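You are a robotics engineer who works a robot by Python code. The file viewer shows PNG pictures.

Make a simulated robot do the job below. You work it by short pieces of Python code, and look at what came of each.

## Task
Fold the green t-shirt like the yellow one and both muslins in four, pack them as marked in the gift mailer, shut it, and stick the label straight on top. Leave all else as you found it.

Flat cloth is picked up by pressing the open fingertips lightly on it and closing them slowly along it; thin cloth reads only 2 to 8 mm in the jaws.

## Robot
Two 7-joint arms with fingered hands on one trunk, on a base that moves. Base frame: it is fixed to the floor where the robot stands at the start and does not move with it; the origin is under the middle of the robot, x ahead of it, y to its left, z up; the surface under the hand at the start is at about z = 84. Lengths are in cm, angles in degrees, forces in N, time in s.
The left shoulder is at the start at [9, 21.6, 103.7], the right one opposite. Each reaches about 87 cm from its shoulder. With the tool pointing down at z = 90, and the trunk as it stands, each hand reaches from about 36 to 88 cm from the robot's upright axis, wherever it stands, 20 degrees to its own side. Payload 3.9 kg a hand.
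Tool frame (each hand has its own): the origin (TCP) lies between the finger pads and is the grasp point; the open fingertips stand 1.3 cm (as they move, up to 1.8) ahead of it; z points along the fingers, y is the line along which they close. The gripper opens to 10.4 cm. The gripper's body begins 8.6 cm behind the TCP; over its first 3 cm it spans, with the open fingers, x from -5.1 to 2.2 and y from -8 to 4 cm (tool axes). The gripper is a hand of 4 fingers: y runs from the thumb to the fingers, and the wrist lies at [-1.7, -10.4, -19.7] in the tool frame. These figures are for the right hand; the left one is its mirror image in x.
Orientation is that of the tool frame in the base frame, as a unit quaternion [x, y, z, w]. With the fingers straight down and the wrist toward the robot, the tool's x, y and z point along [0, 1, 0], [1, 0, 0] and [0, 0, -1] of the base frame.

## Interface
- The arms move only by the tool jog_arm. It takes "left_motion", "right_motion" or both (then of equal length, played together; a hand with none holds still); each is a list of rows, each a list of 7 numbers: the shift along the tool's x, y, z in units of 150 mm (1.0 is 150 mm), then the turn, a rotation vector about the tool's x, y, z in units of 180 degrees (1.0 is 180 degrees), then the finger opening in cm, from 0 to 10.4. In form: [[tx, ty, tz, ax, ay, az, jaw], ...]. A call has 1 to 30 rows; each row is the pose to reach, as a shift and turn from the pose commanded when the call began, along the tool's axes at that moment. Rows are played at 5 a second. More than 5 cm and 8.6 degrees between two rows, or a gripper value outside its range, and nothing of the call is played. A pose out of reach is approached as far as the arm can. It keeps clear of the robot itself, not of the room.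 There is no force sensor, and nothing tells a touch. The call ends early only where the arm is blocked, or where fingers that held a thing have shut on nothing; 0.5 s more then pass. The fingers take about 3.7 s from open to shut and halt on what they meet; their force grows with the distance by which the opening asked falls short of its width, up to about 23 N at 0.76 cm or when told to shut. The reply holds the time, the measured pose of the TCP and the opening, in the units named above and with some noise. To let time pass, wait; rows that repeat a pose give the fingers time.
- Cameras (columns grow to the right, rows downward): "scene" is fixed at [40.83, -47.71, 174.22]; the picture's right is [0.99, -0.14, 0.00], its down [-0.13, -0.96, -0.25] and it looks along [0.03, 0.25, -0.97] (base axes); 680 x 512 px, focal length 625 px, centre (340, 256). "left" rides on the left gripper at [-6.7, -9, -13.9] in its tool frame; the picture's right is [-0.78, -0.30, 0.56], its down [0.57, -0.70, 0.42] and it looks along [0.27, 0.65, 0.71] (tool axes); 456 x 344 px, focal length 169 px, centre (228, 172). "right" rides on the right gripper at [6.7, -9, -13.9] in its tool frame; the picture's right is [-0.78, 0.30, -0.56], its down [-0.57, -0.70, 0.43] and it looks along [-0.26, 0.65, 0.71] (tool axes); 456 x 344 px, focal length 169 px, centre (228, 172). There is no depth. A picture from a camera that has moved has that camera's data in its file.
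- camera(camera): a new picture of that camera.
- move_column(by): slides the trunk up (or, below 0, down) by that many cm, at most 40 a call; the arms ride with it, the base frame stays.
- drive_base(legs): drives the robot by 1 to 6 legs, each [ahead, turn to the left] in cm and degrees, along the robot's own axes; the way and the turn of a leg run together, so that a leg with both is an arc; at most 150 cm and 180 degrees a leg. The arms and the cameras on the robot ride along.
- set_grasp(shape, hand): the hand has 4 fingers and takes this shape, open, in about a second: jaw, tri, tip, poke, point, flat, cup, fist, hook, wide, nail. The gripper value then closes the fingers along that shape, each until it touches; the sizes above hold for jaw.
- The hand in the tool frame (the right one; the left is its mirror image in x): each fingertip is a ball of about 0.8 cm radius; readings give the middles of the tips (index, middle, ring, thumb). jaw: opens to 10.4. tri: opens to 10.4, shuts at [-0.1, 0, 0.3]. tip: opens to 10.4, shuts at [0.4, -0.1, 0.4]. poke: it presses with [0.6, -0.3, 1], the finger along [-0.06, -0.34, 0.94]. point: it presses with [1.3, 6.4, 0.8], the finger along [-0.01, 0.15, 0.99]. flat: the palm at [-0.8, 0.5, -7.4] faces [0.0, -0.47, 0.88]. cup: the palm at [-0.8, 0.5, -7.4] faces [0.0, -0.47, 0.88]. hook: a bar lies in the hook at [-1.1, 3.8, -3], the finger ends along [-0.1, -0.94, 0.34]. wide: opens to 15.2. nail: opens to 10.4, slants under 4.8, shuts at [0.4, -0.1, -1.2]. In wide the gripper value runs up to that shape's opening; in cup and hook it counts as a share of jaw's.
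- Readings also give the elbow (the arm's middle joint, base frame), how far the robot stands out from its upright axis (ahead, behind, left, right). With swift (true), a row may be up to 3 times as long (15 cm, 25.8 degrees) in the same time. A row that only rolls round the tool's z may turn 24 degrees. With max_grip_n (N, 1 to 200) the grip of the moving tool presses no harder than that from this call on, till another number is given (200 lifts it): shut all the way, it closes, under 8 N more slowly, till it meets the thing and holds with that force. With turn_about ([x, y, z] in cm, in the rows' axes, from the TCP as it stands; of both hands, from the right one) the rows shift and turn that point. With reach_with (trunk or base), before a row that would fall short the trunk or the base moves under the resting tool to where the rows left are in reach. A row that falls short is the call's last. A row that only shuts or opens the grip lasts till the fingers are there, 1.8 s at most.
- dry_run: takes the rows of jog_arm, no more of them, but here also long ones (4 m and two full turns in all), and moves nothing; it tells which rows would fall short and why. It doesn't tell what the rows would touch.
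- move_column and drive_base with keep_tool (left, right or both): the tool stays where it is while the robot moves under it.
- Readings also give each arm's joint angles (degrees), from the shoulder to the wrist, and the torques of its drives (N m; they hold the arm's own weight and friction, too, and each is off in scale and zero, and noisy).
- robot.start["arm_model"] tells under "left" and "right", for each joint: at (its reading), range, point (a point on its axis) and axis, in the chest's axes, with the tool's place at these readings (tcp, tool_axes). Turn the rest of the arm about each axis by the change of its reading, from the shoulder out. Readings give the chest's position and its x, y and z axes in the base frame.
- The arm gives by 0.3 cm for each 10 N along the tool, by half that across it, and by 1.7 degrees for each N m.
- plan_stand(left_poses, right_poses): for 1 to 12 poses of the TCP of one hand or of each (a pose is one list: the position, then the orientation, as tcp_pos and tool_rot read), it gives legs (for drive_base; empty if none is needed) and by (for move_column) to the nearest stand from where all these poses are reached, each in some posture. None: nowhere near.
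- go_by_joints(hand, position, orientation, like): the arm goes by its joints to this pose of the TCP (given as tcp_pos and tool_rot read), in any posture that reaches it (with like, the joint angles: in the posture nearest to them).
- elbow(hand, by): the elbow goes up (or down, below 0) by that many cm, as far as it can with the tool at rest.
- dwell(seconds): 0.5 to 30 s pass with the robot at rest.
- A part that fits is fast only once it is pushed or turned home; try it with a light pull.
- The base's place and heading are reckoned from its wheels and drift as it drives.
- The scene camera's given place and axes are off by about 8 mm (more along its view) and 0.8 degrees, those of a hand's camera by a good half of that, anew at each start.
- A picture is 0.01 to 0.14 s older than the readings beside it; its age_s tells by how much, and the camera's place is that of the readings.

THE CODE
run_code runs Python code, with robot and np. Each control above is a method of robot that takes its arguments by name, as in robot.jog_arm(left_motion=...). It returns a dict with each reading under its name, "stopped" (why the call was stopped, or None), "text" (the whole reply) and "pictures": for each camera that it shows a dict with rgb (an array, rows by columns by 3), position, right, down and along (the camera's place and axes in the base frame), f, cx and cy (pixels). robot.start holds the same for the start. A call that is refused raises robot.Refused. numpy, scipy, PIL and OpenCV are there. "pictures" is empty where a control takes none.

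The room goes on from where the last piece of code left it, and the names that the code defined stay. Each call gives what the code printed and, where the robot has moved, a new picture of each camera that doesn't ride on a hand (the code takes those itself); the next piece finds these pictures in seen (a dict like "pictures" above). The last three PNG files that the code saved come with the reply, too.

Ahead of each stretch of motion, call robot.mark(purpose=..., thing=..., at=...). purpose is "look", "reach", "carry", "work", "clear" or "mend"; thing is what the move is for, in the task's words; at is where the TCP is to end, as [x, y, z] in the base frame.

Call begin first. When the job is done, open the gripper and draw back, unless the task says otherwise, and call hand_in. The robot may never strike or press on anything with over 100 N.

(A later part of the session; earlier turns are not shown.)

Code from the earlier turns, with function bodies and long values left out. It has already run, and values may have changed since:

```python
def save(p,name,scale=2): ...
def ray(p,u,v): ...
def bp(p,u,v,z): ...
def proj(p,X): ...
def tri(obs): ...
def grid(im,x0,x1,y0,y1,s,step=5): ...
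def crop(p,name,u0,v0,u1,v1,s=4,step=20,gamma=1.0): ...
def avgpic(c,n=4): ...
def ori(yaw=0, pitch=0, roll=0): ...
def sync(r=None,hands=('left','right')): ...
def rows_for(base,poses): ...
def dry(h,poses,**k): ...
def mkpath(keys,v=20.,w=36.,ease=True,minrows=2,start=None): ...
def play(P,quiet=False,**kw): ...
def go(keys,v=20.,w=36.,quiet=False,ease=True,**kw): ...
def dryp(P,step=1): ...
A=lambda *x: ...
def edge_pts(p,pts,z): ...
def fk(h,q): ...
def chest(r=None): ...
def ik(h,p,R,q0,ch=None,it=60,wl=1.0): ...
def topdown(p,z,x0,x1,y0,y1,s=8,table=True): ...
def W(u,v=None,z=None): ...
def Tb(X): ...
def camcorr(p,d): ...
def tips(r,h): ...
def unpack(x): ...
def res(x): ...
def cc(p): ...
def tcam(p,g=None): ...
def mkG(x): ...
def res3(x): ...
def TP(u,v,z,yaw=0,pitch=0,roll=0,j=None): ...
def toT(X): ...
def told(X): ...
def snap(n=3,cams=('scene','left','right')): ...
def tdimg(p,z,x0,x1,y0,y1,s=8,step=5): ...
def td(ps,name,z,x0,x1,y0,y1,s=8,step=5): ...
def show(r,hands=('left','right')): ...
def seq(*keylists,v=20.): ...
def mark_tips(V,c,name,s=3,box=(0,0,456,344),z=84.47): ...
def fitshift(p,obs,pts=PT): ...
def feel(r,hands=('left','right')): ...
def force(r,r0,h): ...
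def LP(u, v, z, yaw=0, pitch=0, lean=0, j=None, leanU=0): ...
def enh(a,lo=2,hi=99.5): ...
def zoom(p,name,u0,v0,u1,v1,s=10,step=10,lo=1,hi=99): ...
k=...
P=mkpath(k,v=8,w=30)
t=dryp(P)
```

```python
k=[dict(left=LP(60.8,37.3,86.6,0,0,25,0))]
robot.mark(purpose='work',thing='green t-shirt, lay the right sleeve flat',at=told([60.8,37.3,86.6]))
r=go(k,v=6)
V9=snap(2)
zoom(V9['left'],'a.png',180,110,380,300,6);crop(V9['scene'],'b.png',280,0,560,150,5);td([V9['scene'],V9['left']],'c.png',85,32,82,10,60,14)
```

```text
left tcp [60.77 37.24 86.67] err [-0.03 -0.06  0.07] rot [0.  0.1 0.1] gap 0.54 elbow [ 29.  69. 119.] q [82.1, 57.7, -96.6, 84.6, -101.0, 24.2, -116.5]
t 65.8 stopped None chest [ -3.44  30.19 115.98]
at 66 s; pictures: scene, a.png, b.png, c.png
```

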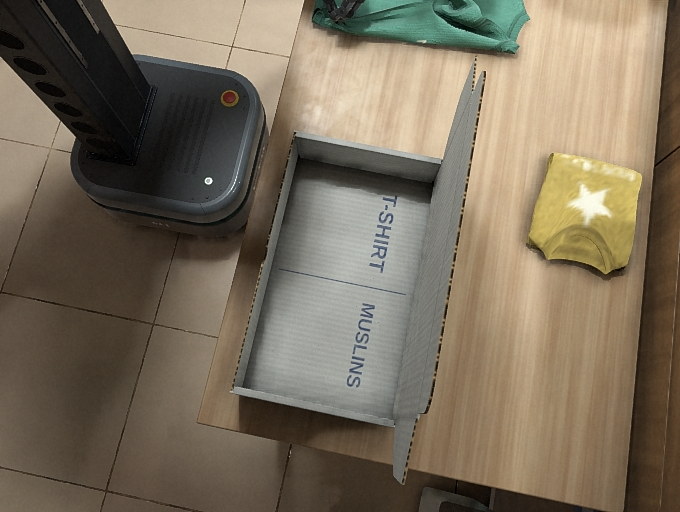

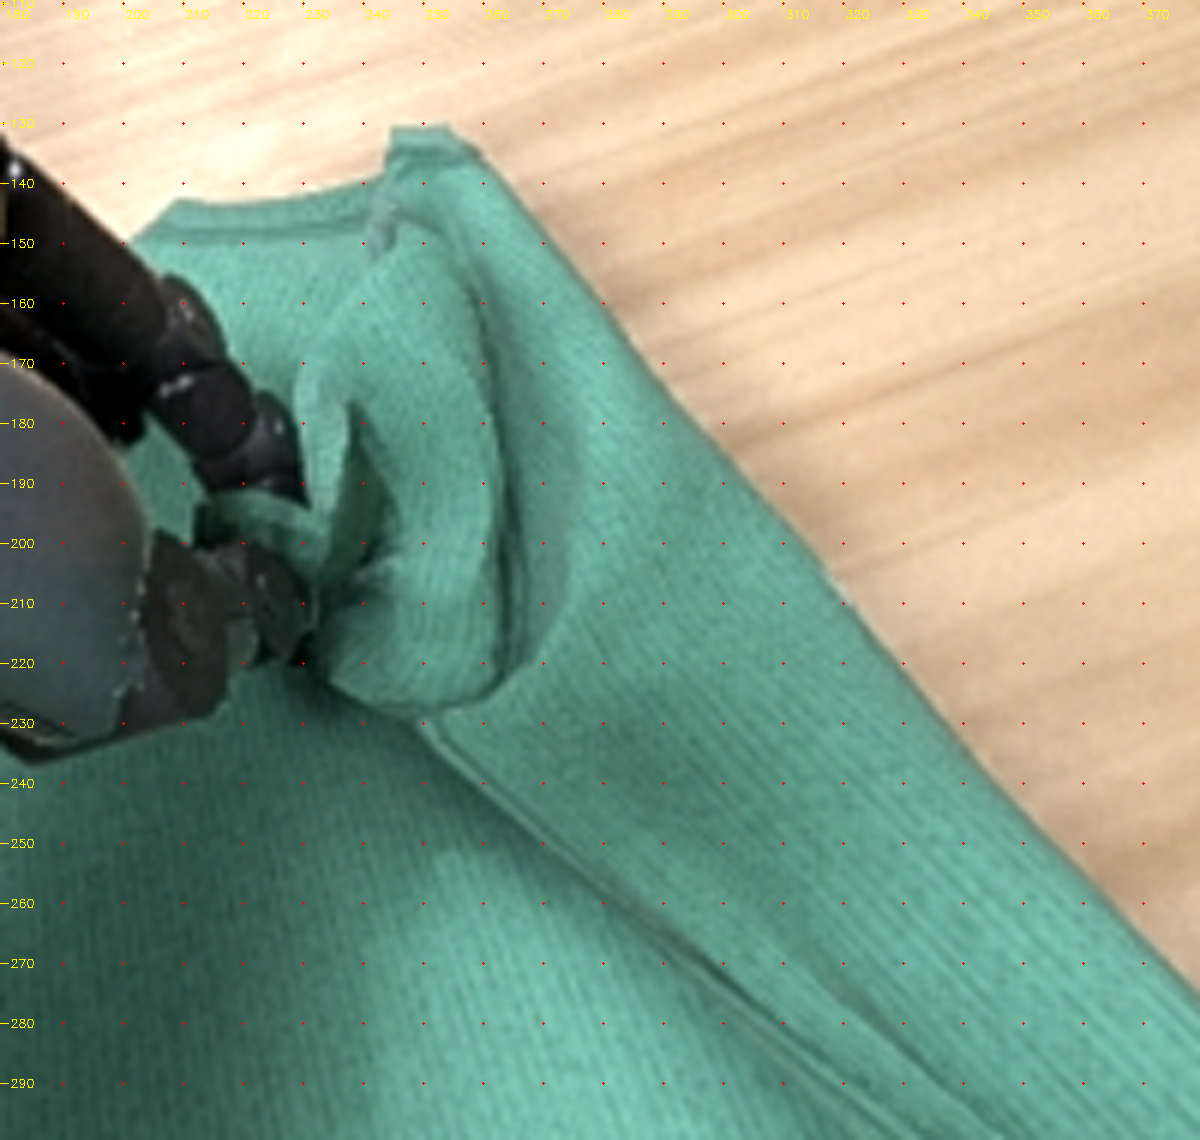

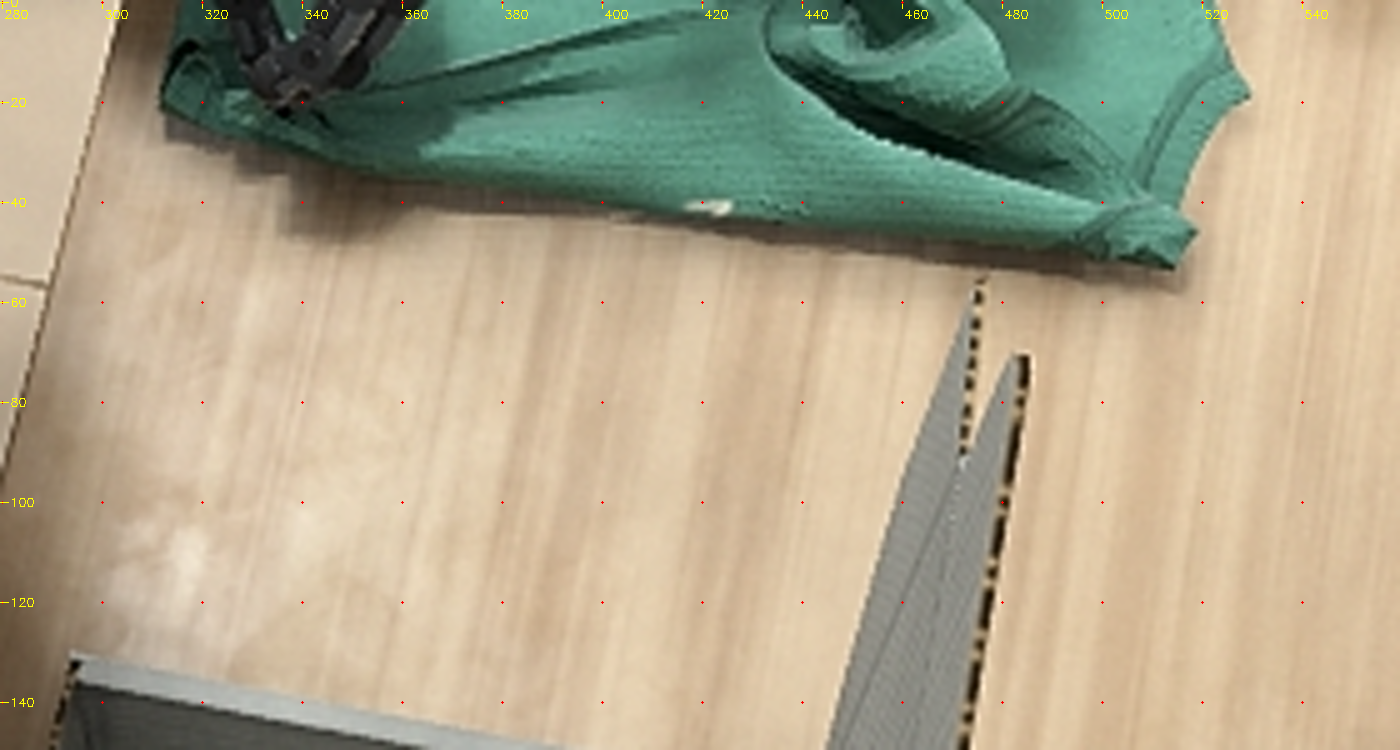

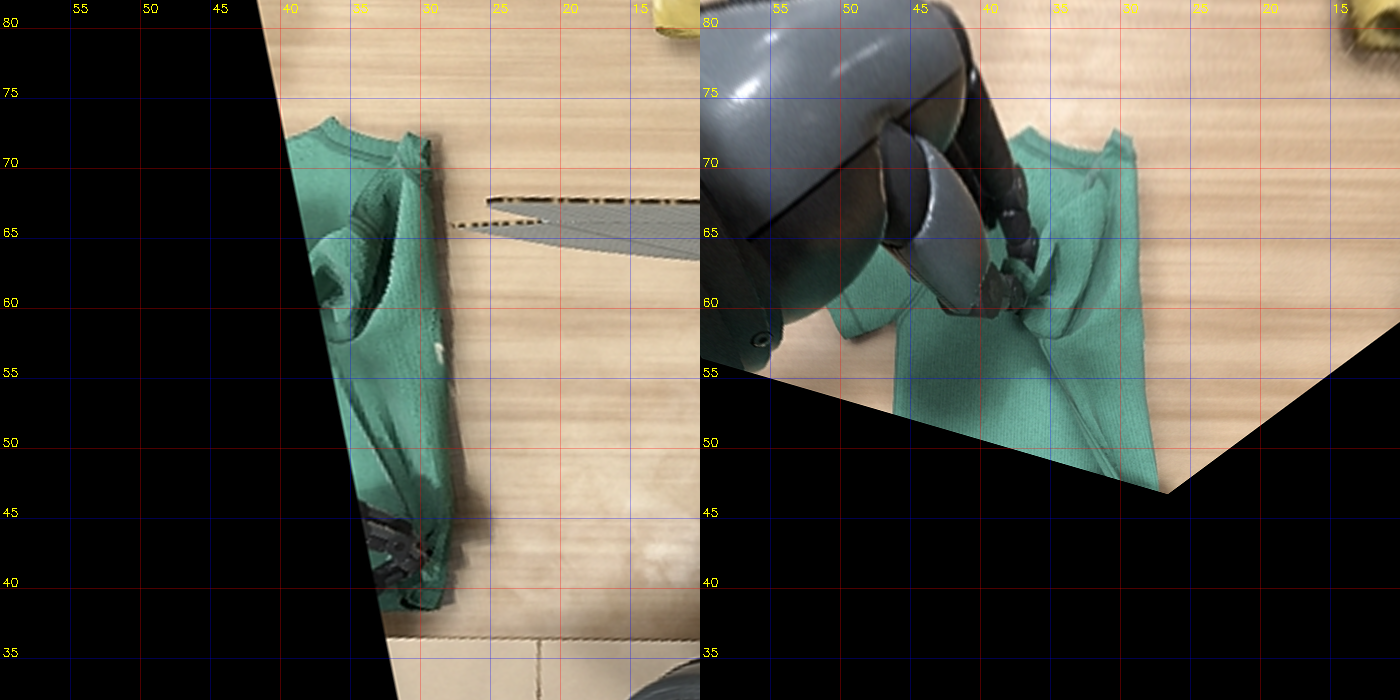

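```python
k=[dict(left=LP(60.8,32,91,0,0,15,0),right=LP(41.8,28.8,86.8,0,1,36,0)),
   dict(left=LP(60.8,25.5,91.8,0,0,5,0),right=LP(41.8,26.6,87.0,0,1,30,0)),
   dict(left=LP(60.5,28.5,90.6,0,0,18,0),right=LP(41.8,28.0,86.8,0,1,36,0)),
   dict(left=LP(60.3,31.6,87.6,0,0,30,0),right=LP(41.8,29.3,86.1,0,1,40,0))]
robot.mark(purpose='mend',thing='green t-shirt, right fold line and sleeve',at=told([60.3,31.6,87.6]))
r=go(k,v=10)
V9=snap(1)
r=go([dict(left=LP(60.6,32,87.6,0,0,30,4.5),t=1.6),dict(left=LP(61,36,94,0,0,20,4.5))],v=12)
V10=snap(4)
zoom(V10['left'],'a.png',180,130,380,344,6);crop(V10['scene'],'b.png',280,0,560,150,5);td([V9['scene'],V10['scene'],V10['left']],'c.png',85,32,82,20,52,14)
```

```text
left tcp [60.25 31.45 87.63] err [-0.05 -0.15  0.03] rot [-0.2  0.2  0. ] gap 0.36 elbow [ 30.  67. 118.] q [82.2, 52.4, -93.9, 84.4, -106.7, 24.5, -106.4]
right tcp [41.72 29.15 86.12] err [-0.08 -0.15  0.02] rot [-0.2  0.   0.1] gap 0.51 elbow [ 34.  11. 122.] q [100.2, 19.8, -110.7, 114.8, 62.4, -100.8, 105.7]
t 68.9 stopped None chest [ -3.44  30.15 116.02]
left tcp [60.99 35.92 94.07] err [-0.01 -0.08  0.07] rot [ 0.1 -0.1 -0.2] gap 4.37 elbow [ 29.  68. 123.] q [90.6, 58.8, -94.8, 87.5, -98.3, 35.6, -116.7]
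t 73.3 stopped None chest [ -3.46  30.2  116.11]
at 73 s; pictures: scene, a.png, b.png, c.png
```

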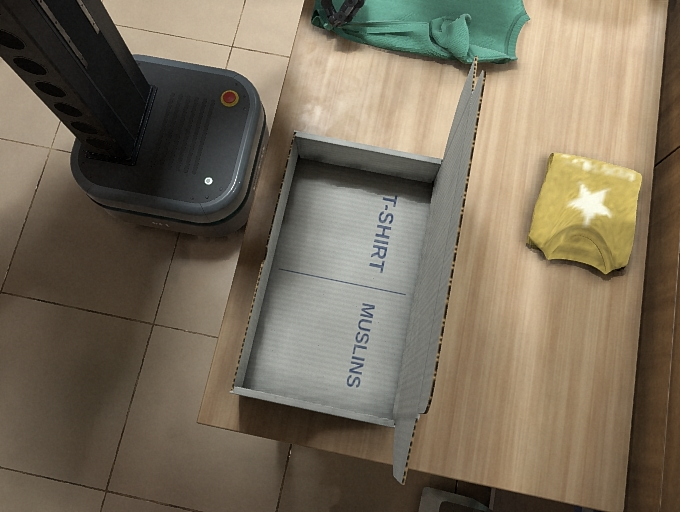

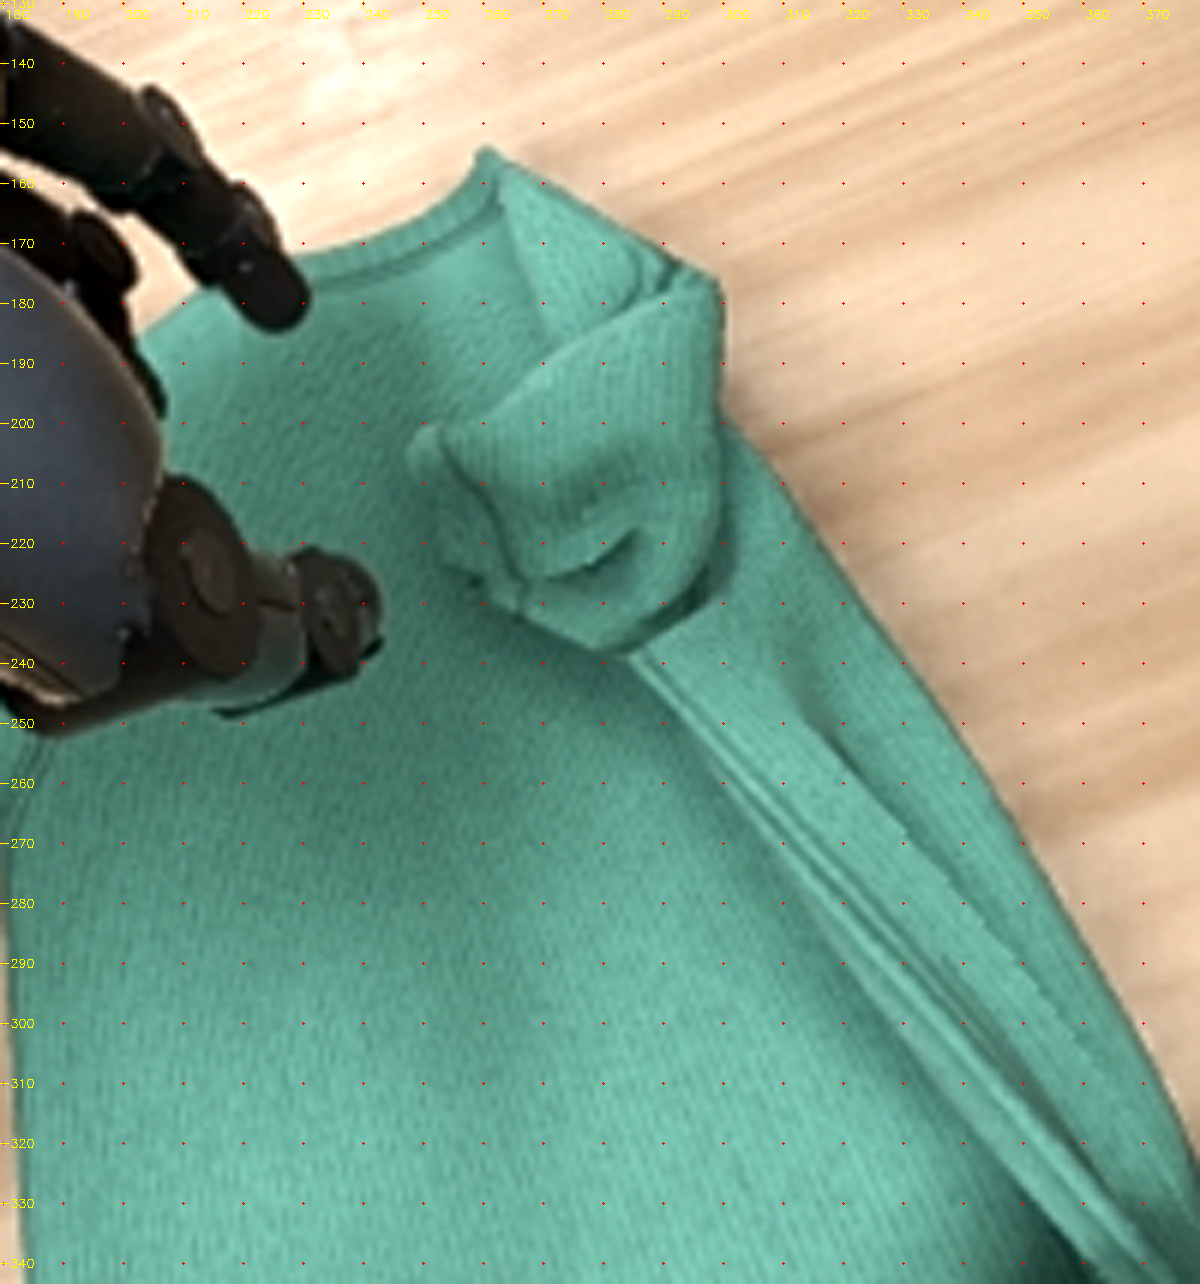

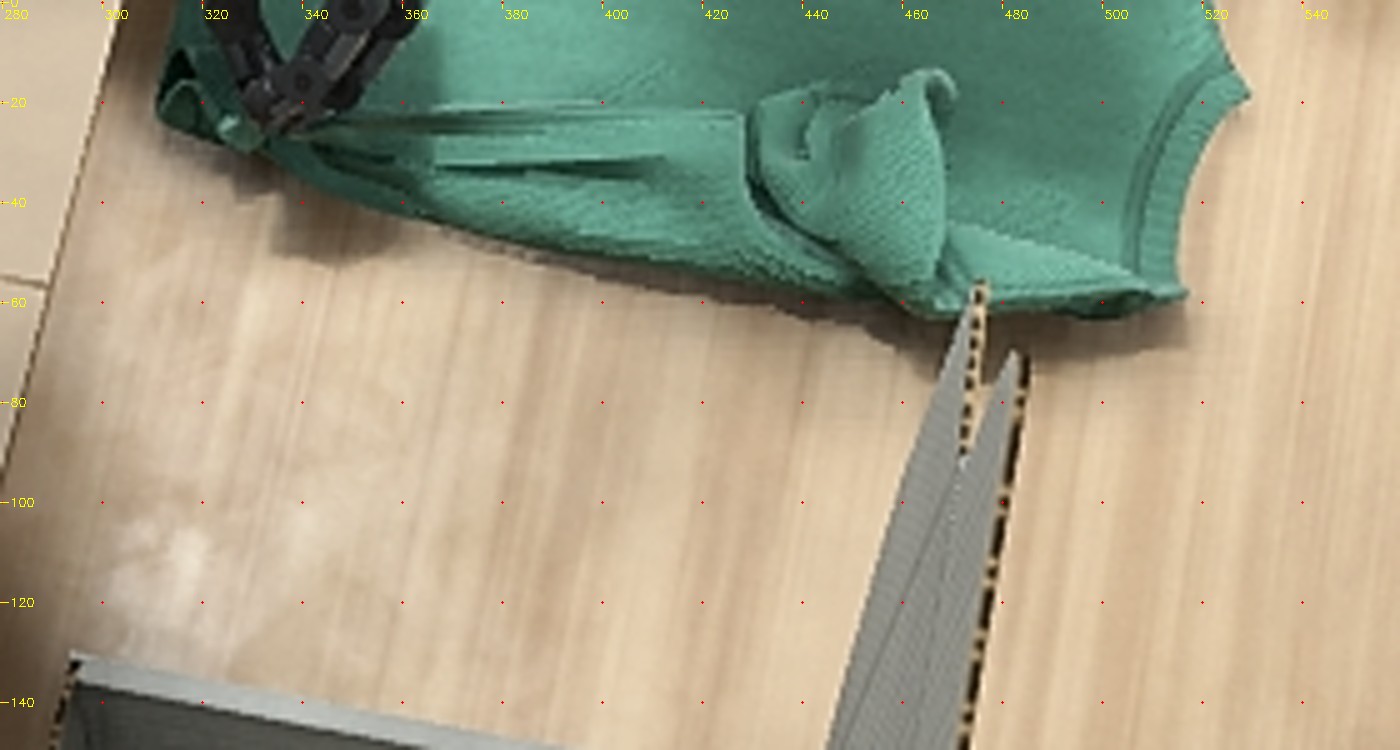

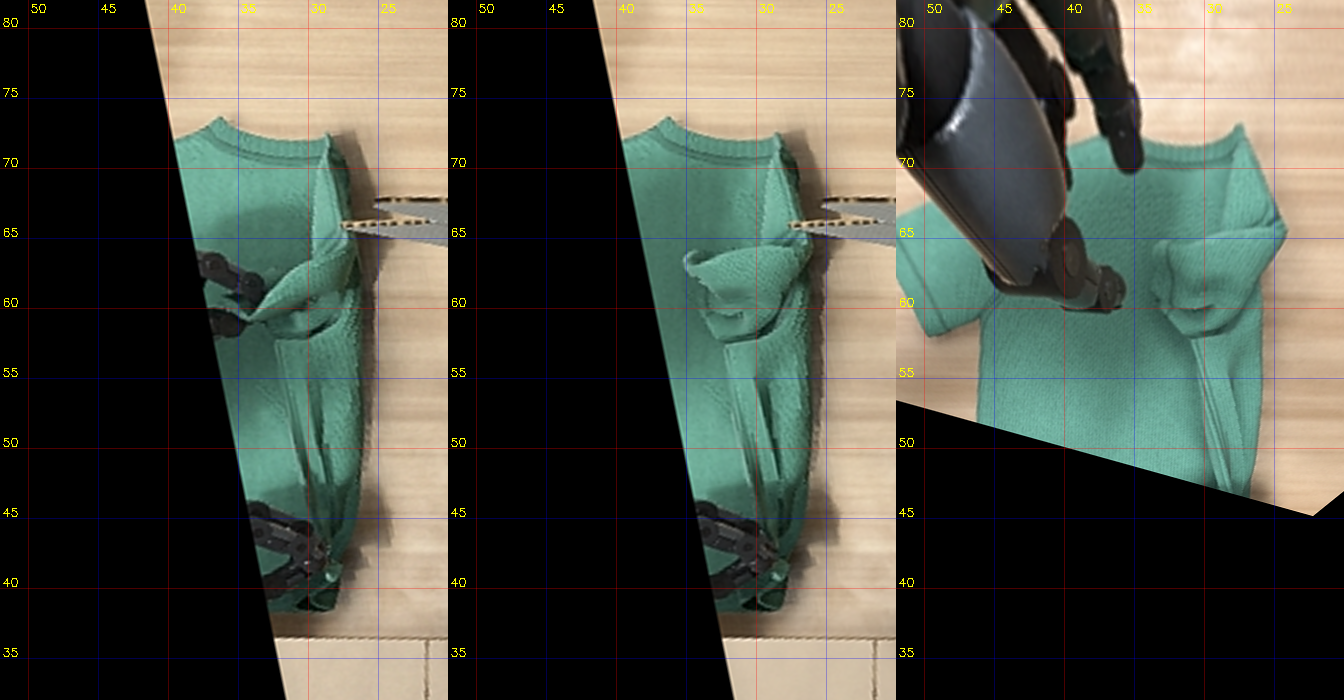

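```python
V10=snap(6);Lc,Sc,Rc_=V10['left'],V10['scene'],V10['right']
zoom(Lc,'a.png',235,165,315,250,12); zoom(Sc,'b.png',415,0,535,70,11); zoom(Rc_,'c.png',230,80,295,150,12)
print(tri([(Lc,261,154.5),(Sc,517,58.5)]))
print(tri([(Lc,253,201),(Sc,465,17)]),tri([(Lc,248,203),(Sc,466,14)]),tri([(Lc,299,177),(Sc,466,62)]),tri([(Lc,284,238),(Sc,429,23)]))
```

```text
(array([72.18, 27.71, 86.18]), [array([-0.2, -0.1]), array([-0.2,  0.2])])
(array([63.03, 32.63, 87.81]), [array([1.4, 1.2]), array([ 1.5, -0.7])]) (array([63.14, 33.37, 87.61]), [array([1.5, 1.3]), array([ 1.6, -0.8])]) (array([64.28, 24.99, 87.07]), [array([0.5, 0.4]), array([ 0.6, -0.2])]) (array([57.47, 31.12, 86.62]), [array([0.6, 0.7]), array([ 0.6, -0.1])])
at 73 s; pictures: a.png, b.png, c.png
```

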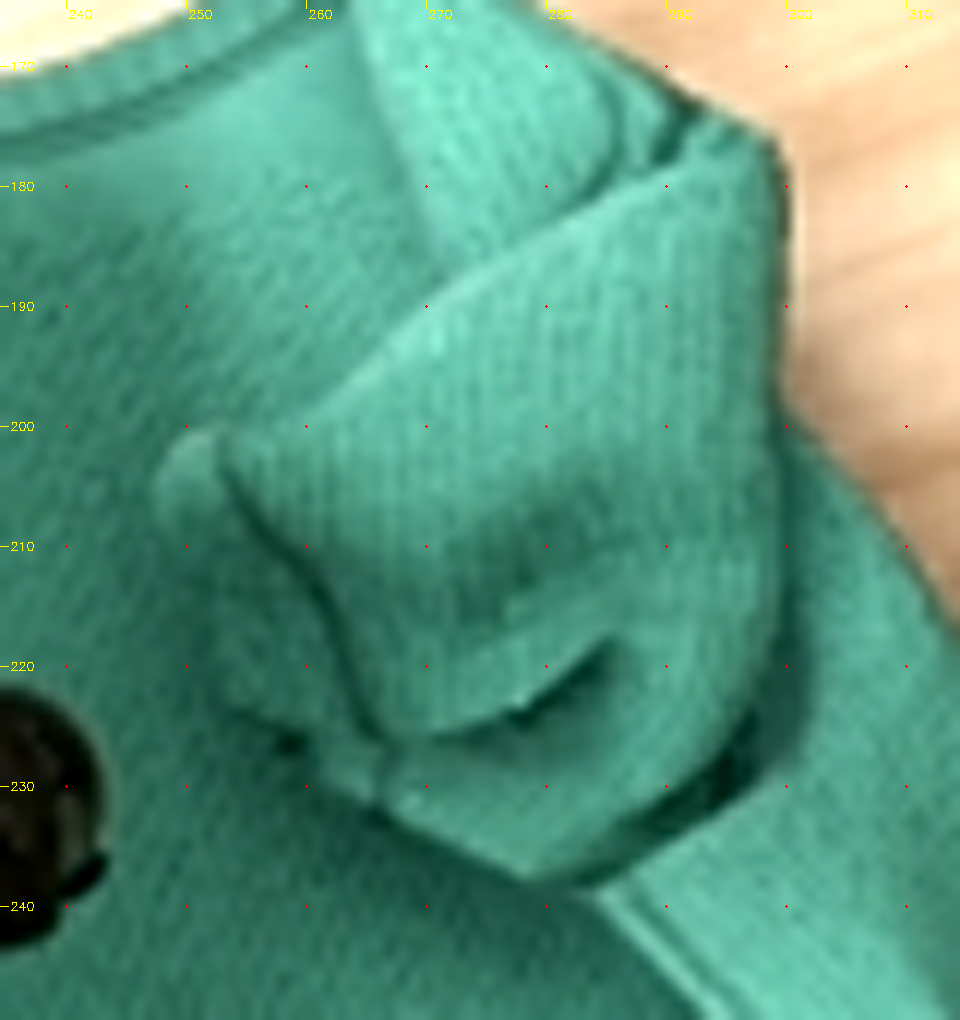

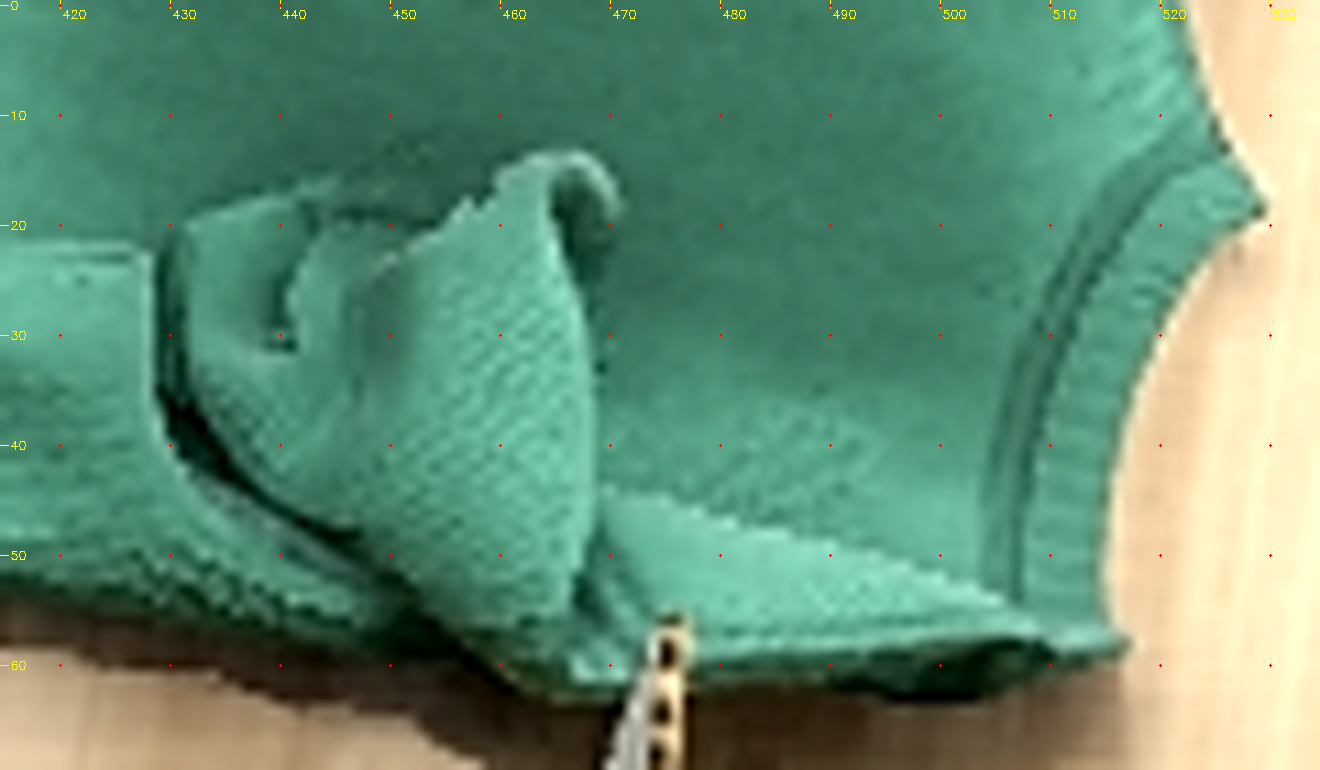

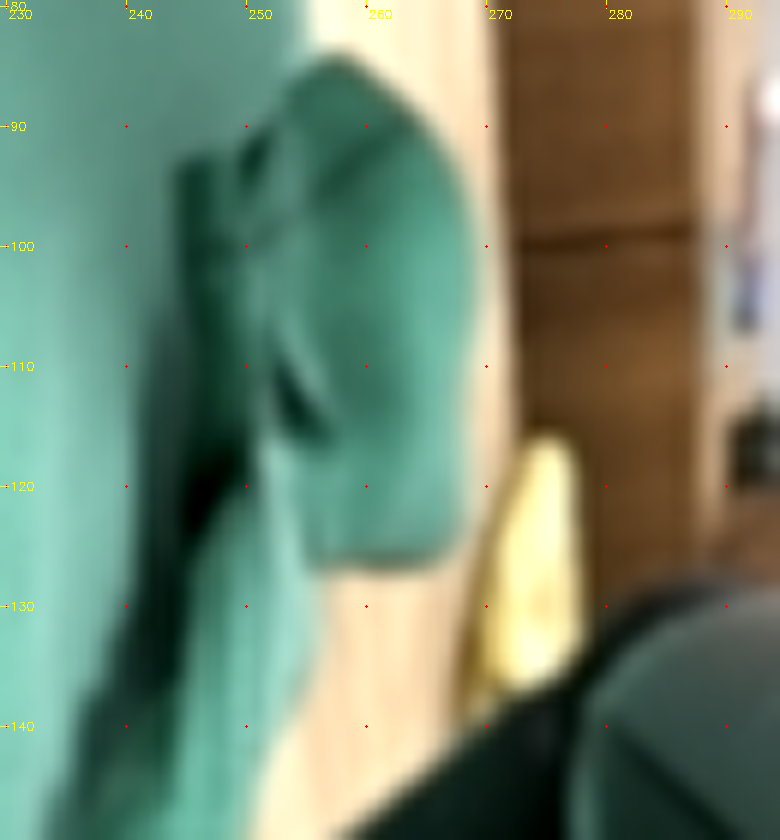

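```python
robot.mark(purpose='reach',thing='green t-shirt, top corner of the right sleeve',at=told([63,33,87.4]))
r=go([dict(left=LP(62.8,33.6,90.5,0,0,12,3.4)),dict(left=LP(63.0,33.0,87.4,0,0,10,3.2),v=6)],v=10,quiet=True)
V11=snap(2,['left']); zoom(V11['left'],'a.png',170,140,300,280,7)
robot.mark(purpose='work',thing='green t-shirt, lay the right sleeve flat',at=told([63.3,37.3,86.3]))
r=go([dict(left=LP(63.0,33.0,87.4,0,0,10,0),t=1.3),dict(left=(None,None,0),t=0.3)],ease=False,quiet=True); feel(r,['left'])
if r['left_finger_gap']>0.12:
    r=go([dict(left=LP(63.2,35.5,87.4,0,0,15,0)),dict(left=LP(63.3,37.3,86.3,0,0,20,0))],v=6)
V9=snap(2)
zoom(V9['left'],'b.png',180,110,380,300,6);td([V9['scene'],V9['left']],'c.png',85,32,82,10,60,14)
```

```text
left z 87.46 err 0.06 rot [-0.2 -0.   0.1] gap 0.36 [[-0.72, 0.44, 0.26], [1.05, -0.14, -5.67], [3.01, -0.52, -6.36], [0.24, -0.35, 0.07]] [17.28, 4.41, 6.22, -1.19, 0.4, -0.65, 0.01]
left tcp [63.3  37.27 86.3 ] err [ 0.   -0.03  0.  ] rot [0.  0.1 0.1] gap 0.27 elbow [ 30.  67. 119.] q [82.7, 52.6, -96.0, 77.4, -99.5, 28.4, -121.2]
t 79.7 stopped None chest [ -3.46  30.18 116.11]
at 80 s; pictures: scene, a.png, b.png, c.png
```

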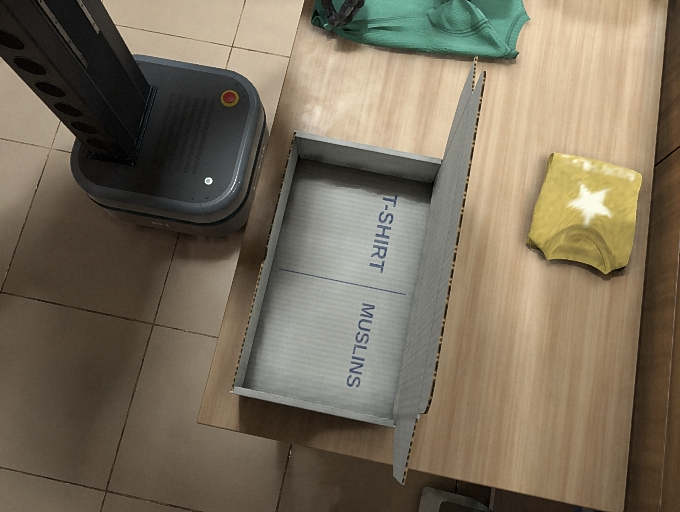

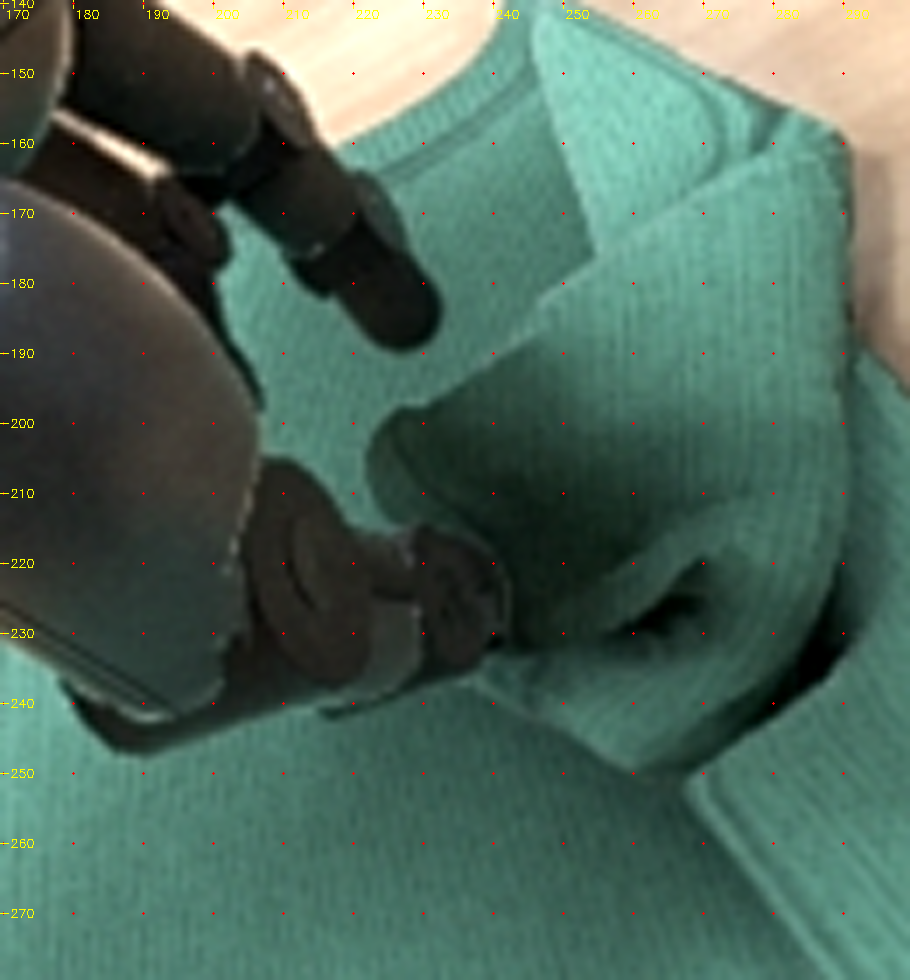

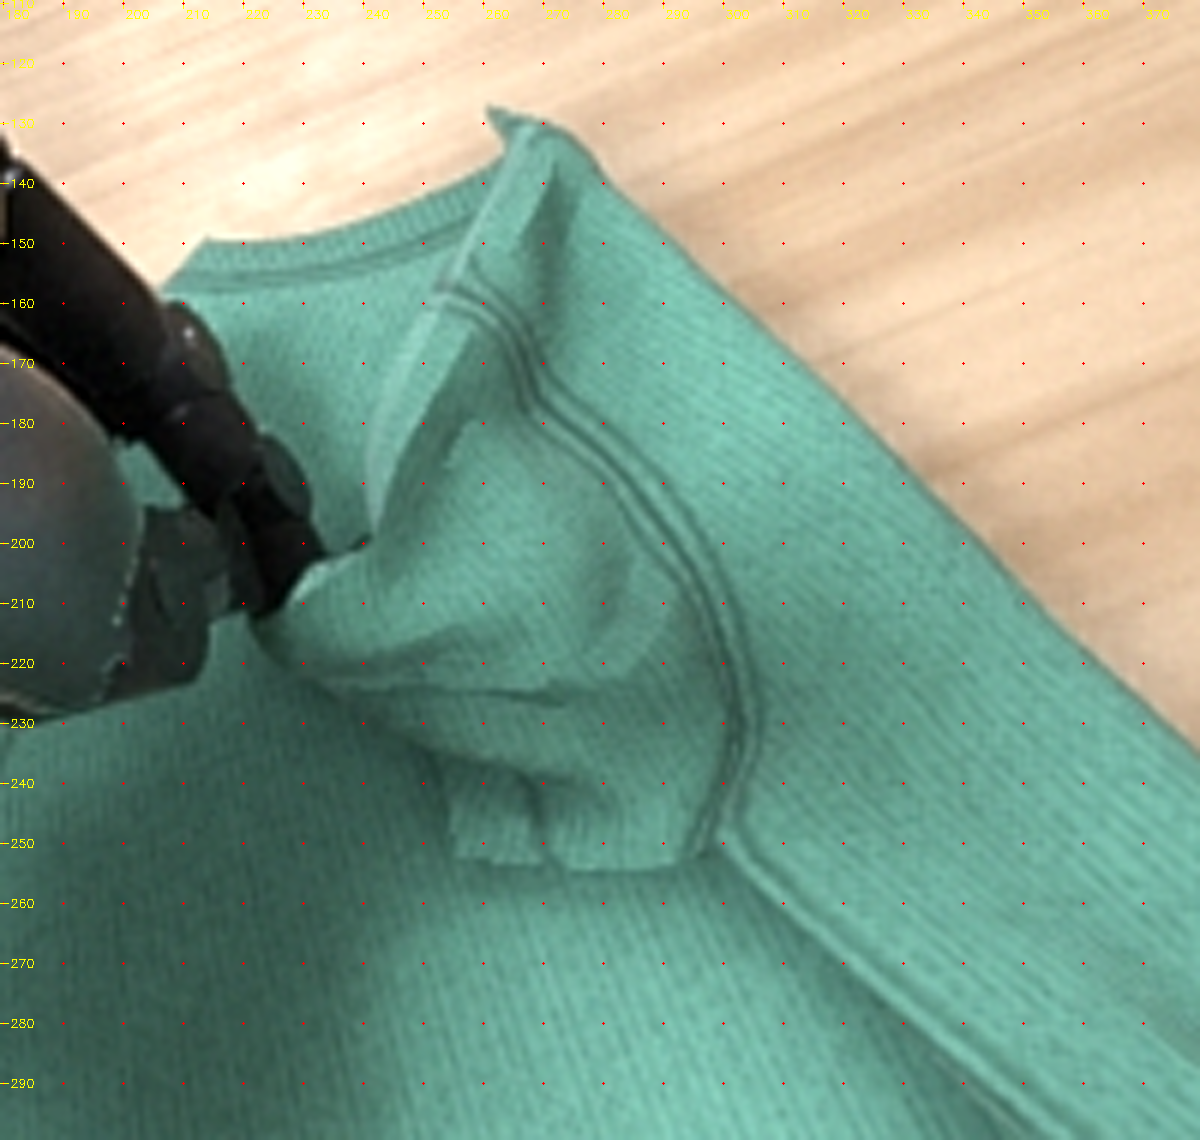

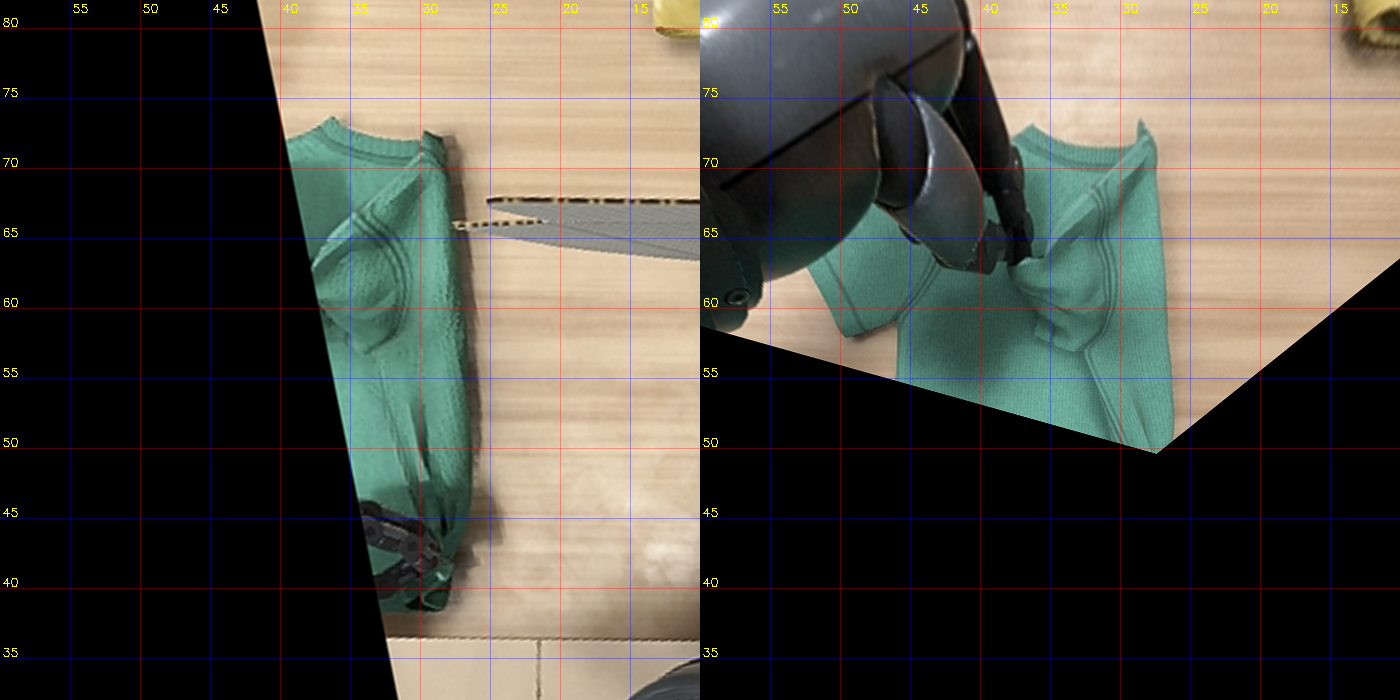

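```python
robot.mark(purpose='clear',thing='green t-shirt, right side',at=told([58,44,97]))
k=[dict(right=LP(40.7,31.2,86.1,0,1,40,0),left=LP(63.3,37.3,86.3,0,0,20,0),v=5),
   dict(right=LP(41.0,31.8,86.1,0,1,40,3.5),left=LP(63.5,37.6,86.5,0,0,20,3.0),t=1.3),
   dict(right=LP(41.5,35,89,0,1,30,4),left=LP(63.5,40,90.5,0,0,15,3.5)),
   dict(right=LP(44,34,98,10,0,5,4),left=LP(62,47,99,0,0,5,3.5))]
P=mkpath(k,v=14,w=35); t=dryp(P); print(len(P['left']),t)
if t.startswith('every'):
    r=play(P)
    V13=snap(3)
    crop(V13['left'],'a.png',0,0,456,344,3,gamma=0.9);crop(V13['right'],'b.png',0,0,456,344,3,gamma=0.9);td([V13['scene'],V13['left'],V13['right']],'c.png',84.8,32,82,20,60,12)
```

```text
17 every row is in reach
left fingertips at the last pose, as now bent (base frame): [[73.2, 23.7, 99.5], [74.7, 25.5, 104.6], [75.0, 27.4, 105.1], [75.1, 24.1, 99.4]]
right fingertips at the last pose, as now bent (base frame): [[54.3, 18.2, 97.5], [54.0, 16.3, 97.7], [53.1, 14.6, 98.3], [52.7, 17.7, 98.0]]
left tcp [62.   46.97 99.02] err [ 0.   -0.03  0.02] rot [-0.1 -0.3 -0.2] gap 3.42 elbow [ 26.  71. 126.] q [95.3, 68.7, -94.9, 87.5, -94.7, 47.5, -133.7]
right tcp [43.93 33.94 98.02] err [-0.07 -0.06  0.02] rot [-0.1  0.1 -0.1] gap 3.89 elbow [ 31.  -2. 128.] q [103.6, 48.9, -96.5, 130.8, 58.5, -73.9, 100.8]
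t 84.3 stopped None chest [ -3.44  30.2  116.2 ]
at 84 s; pictures: scene, a.png, b.png, c.png
```

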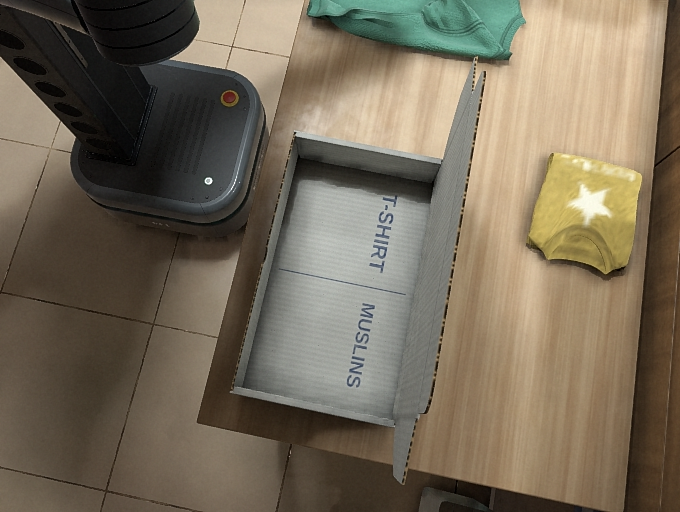

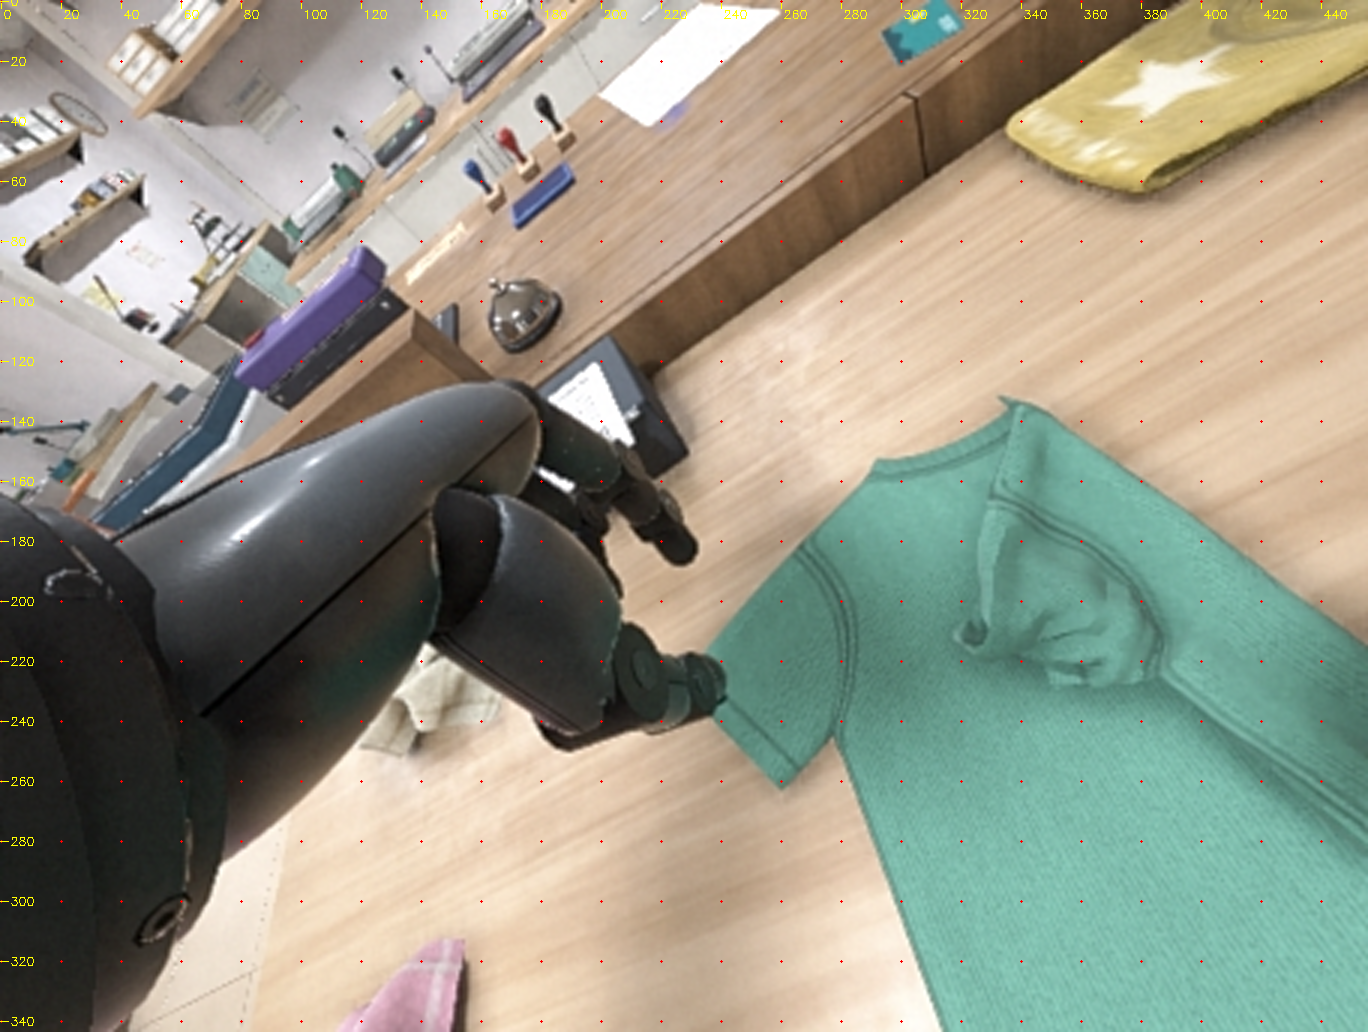

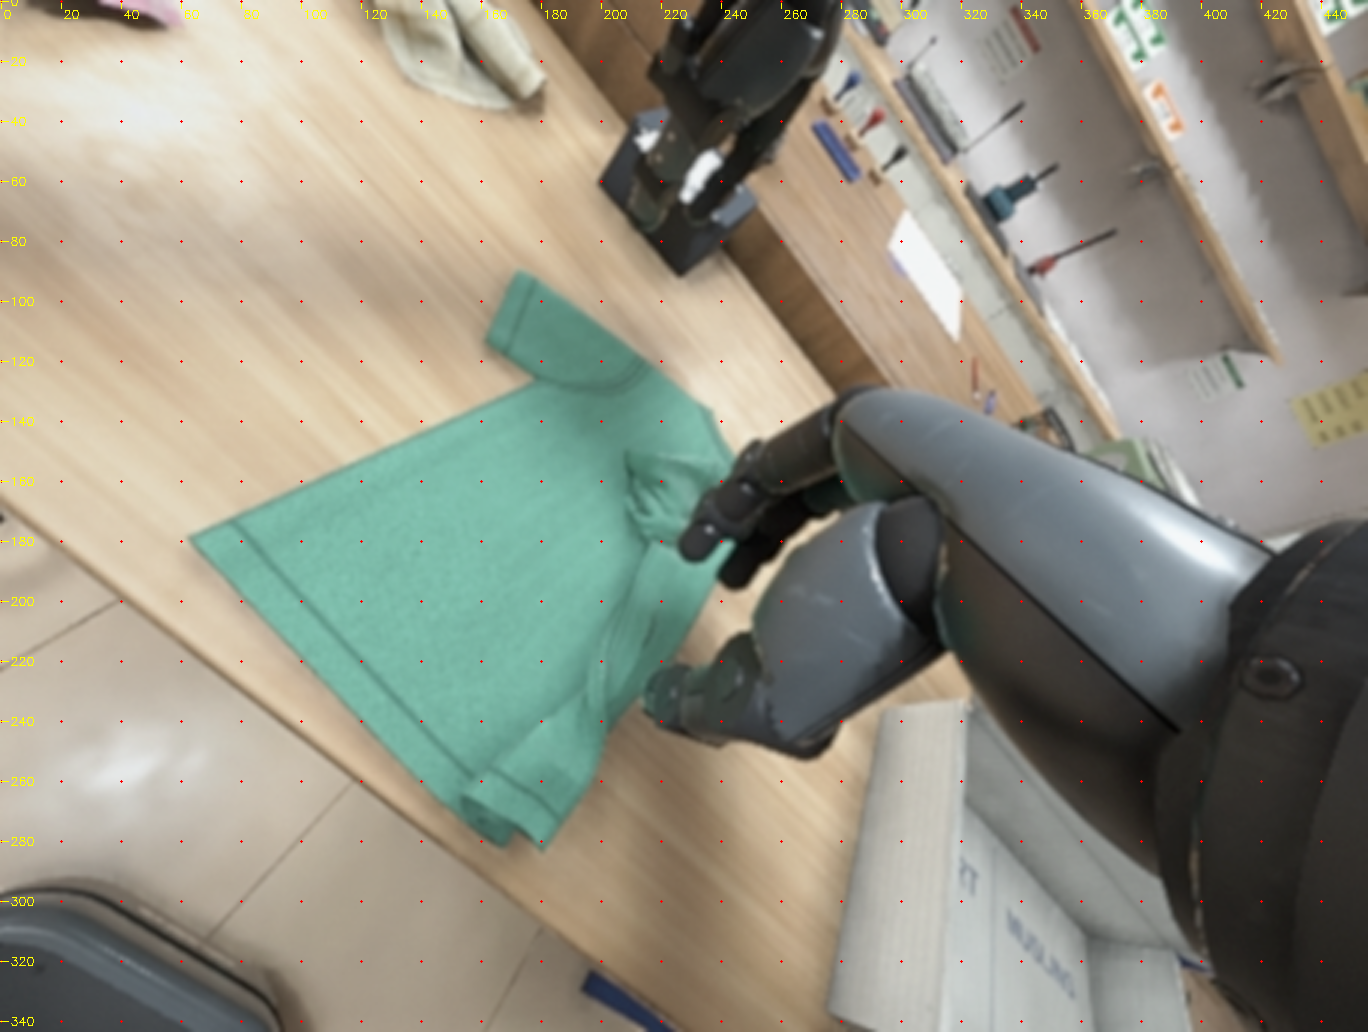

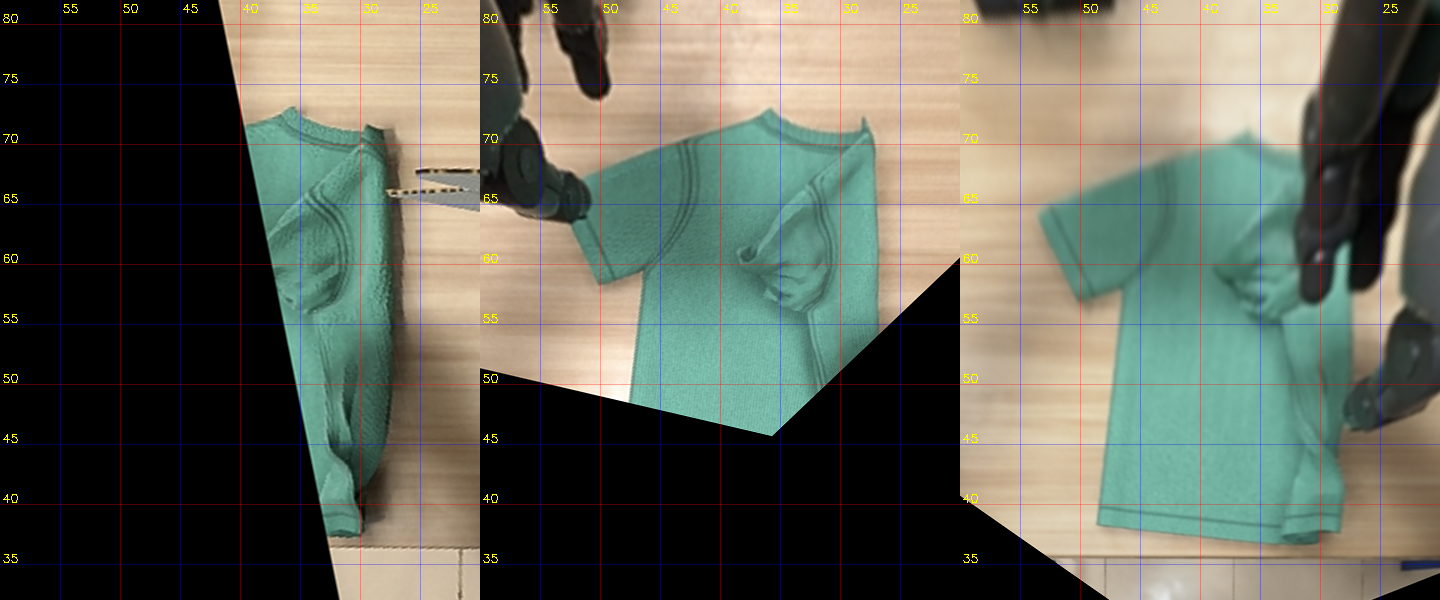

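```python
Lc,Sc,Rc_=V13['left'],V13['scene'],V13['right']
zoom(Sc,'a.png',295,0,395,55,13); zoom(Rc_,'b.png',140,190,230,295,10)
print('tail',tri([(Rc_,543/3,851/3),(Sc,308.5,14)]))
for n,uv in dict(hemL=(189/3,538/3),armL=(542/3,379/3),sbL=(485/3,341/3),stL=(519/3,270/3),neckL=(712/3,410/3),foldhem=(503/3,847/3)).items(): print(n,bp(Rc_,*uv,84.47),bp(Rc_,*uv,84.0))
for n,uv in dict(armL=(836/3,737/3),sbL=(783/3,789/3),neckL=(874/3,460/3),shL=(805/3,537/3),side=(944/3,1030/3)).items(): print(n,bp(Lc,*uv,84.47))
print('neckL scene',bp(Sc,526,22,84.6))
print('table edge R',bp(Rc_,0,497/3,84.0),bp(Rc_,680/3,1030/3,84.0),bp(Rc_,0,497/3,83.6),bp(Rc_,680/3,1030/3,83.6))
```

```text
tail (array([37.67, 29.09, 86.21]), [array([ 0.7, -2. ]), array([-1.4,  0.2])])
hemL [38.39 48.71 84.47] [38.47 48.85 84.  ]
armL [58.7  46.39 84.47] [59.14 46.49 84.  ]
sbL [57.26 50.32 84.47] [57.67 50.49 84.  ]
stL [64.44 53.7  84.47] [64.98 53.93 84.  ]
neckL [71.61 36.09 84.47] [72.28 36.01 84.  ]
foldhem [36.87 30.07 84.47] [36.93 29.89 84.  ]
armL [59.46 46.37 84.47]
sbL [58.36 50.12 84.47]
neckL [73.29 35.98 84.47]
shL [70.92 42.38 84.47]
side [48.46 47.64 84.47]
neckL scene [73.18 35.91 84.6 ]
table edge R [35.79 53.23 84.  ] [35.57 16.44 84.  ] [35.83 53.42 83.6 ] [35.6  16.09 83.6 ]
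at 84 s; pictures: a.png, b.png
```

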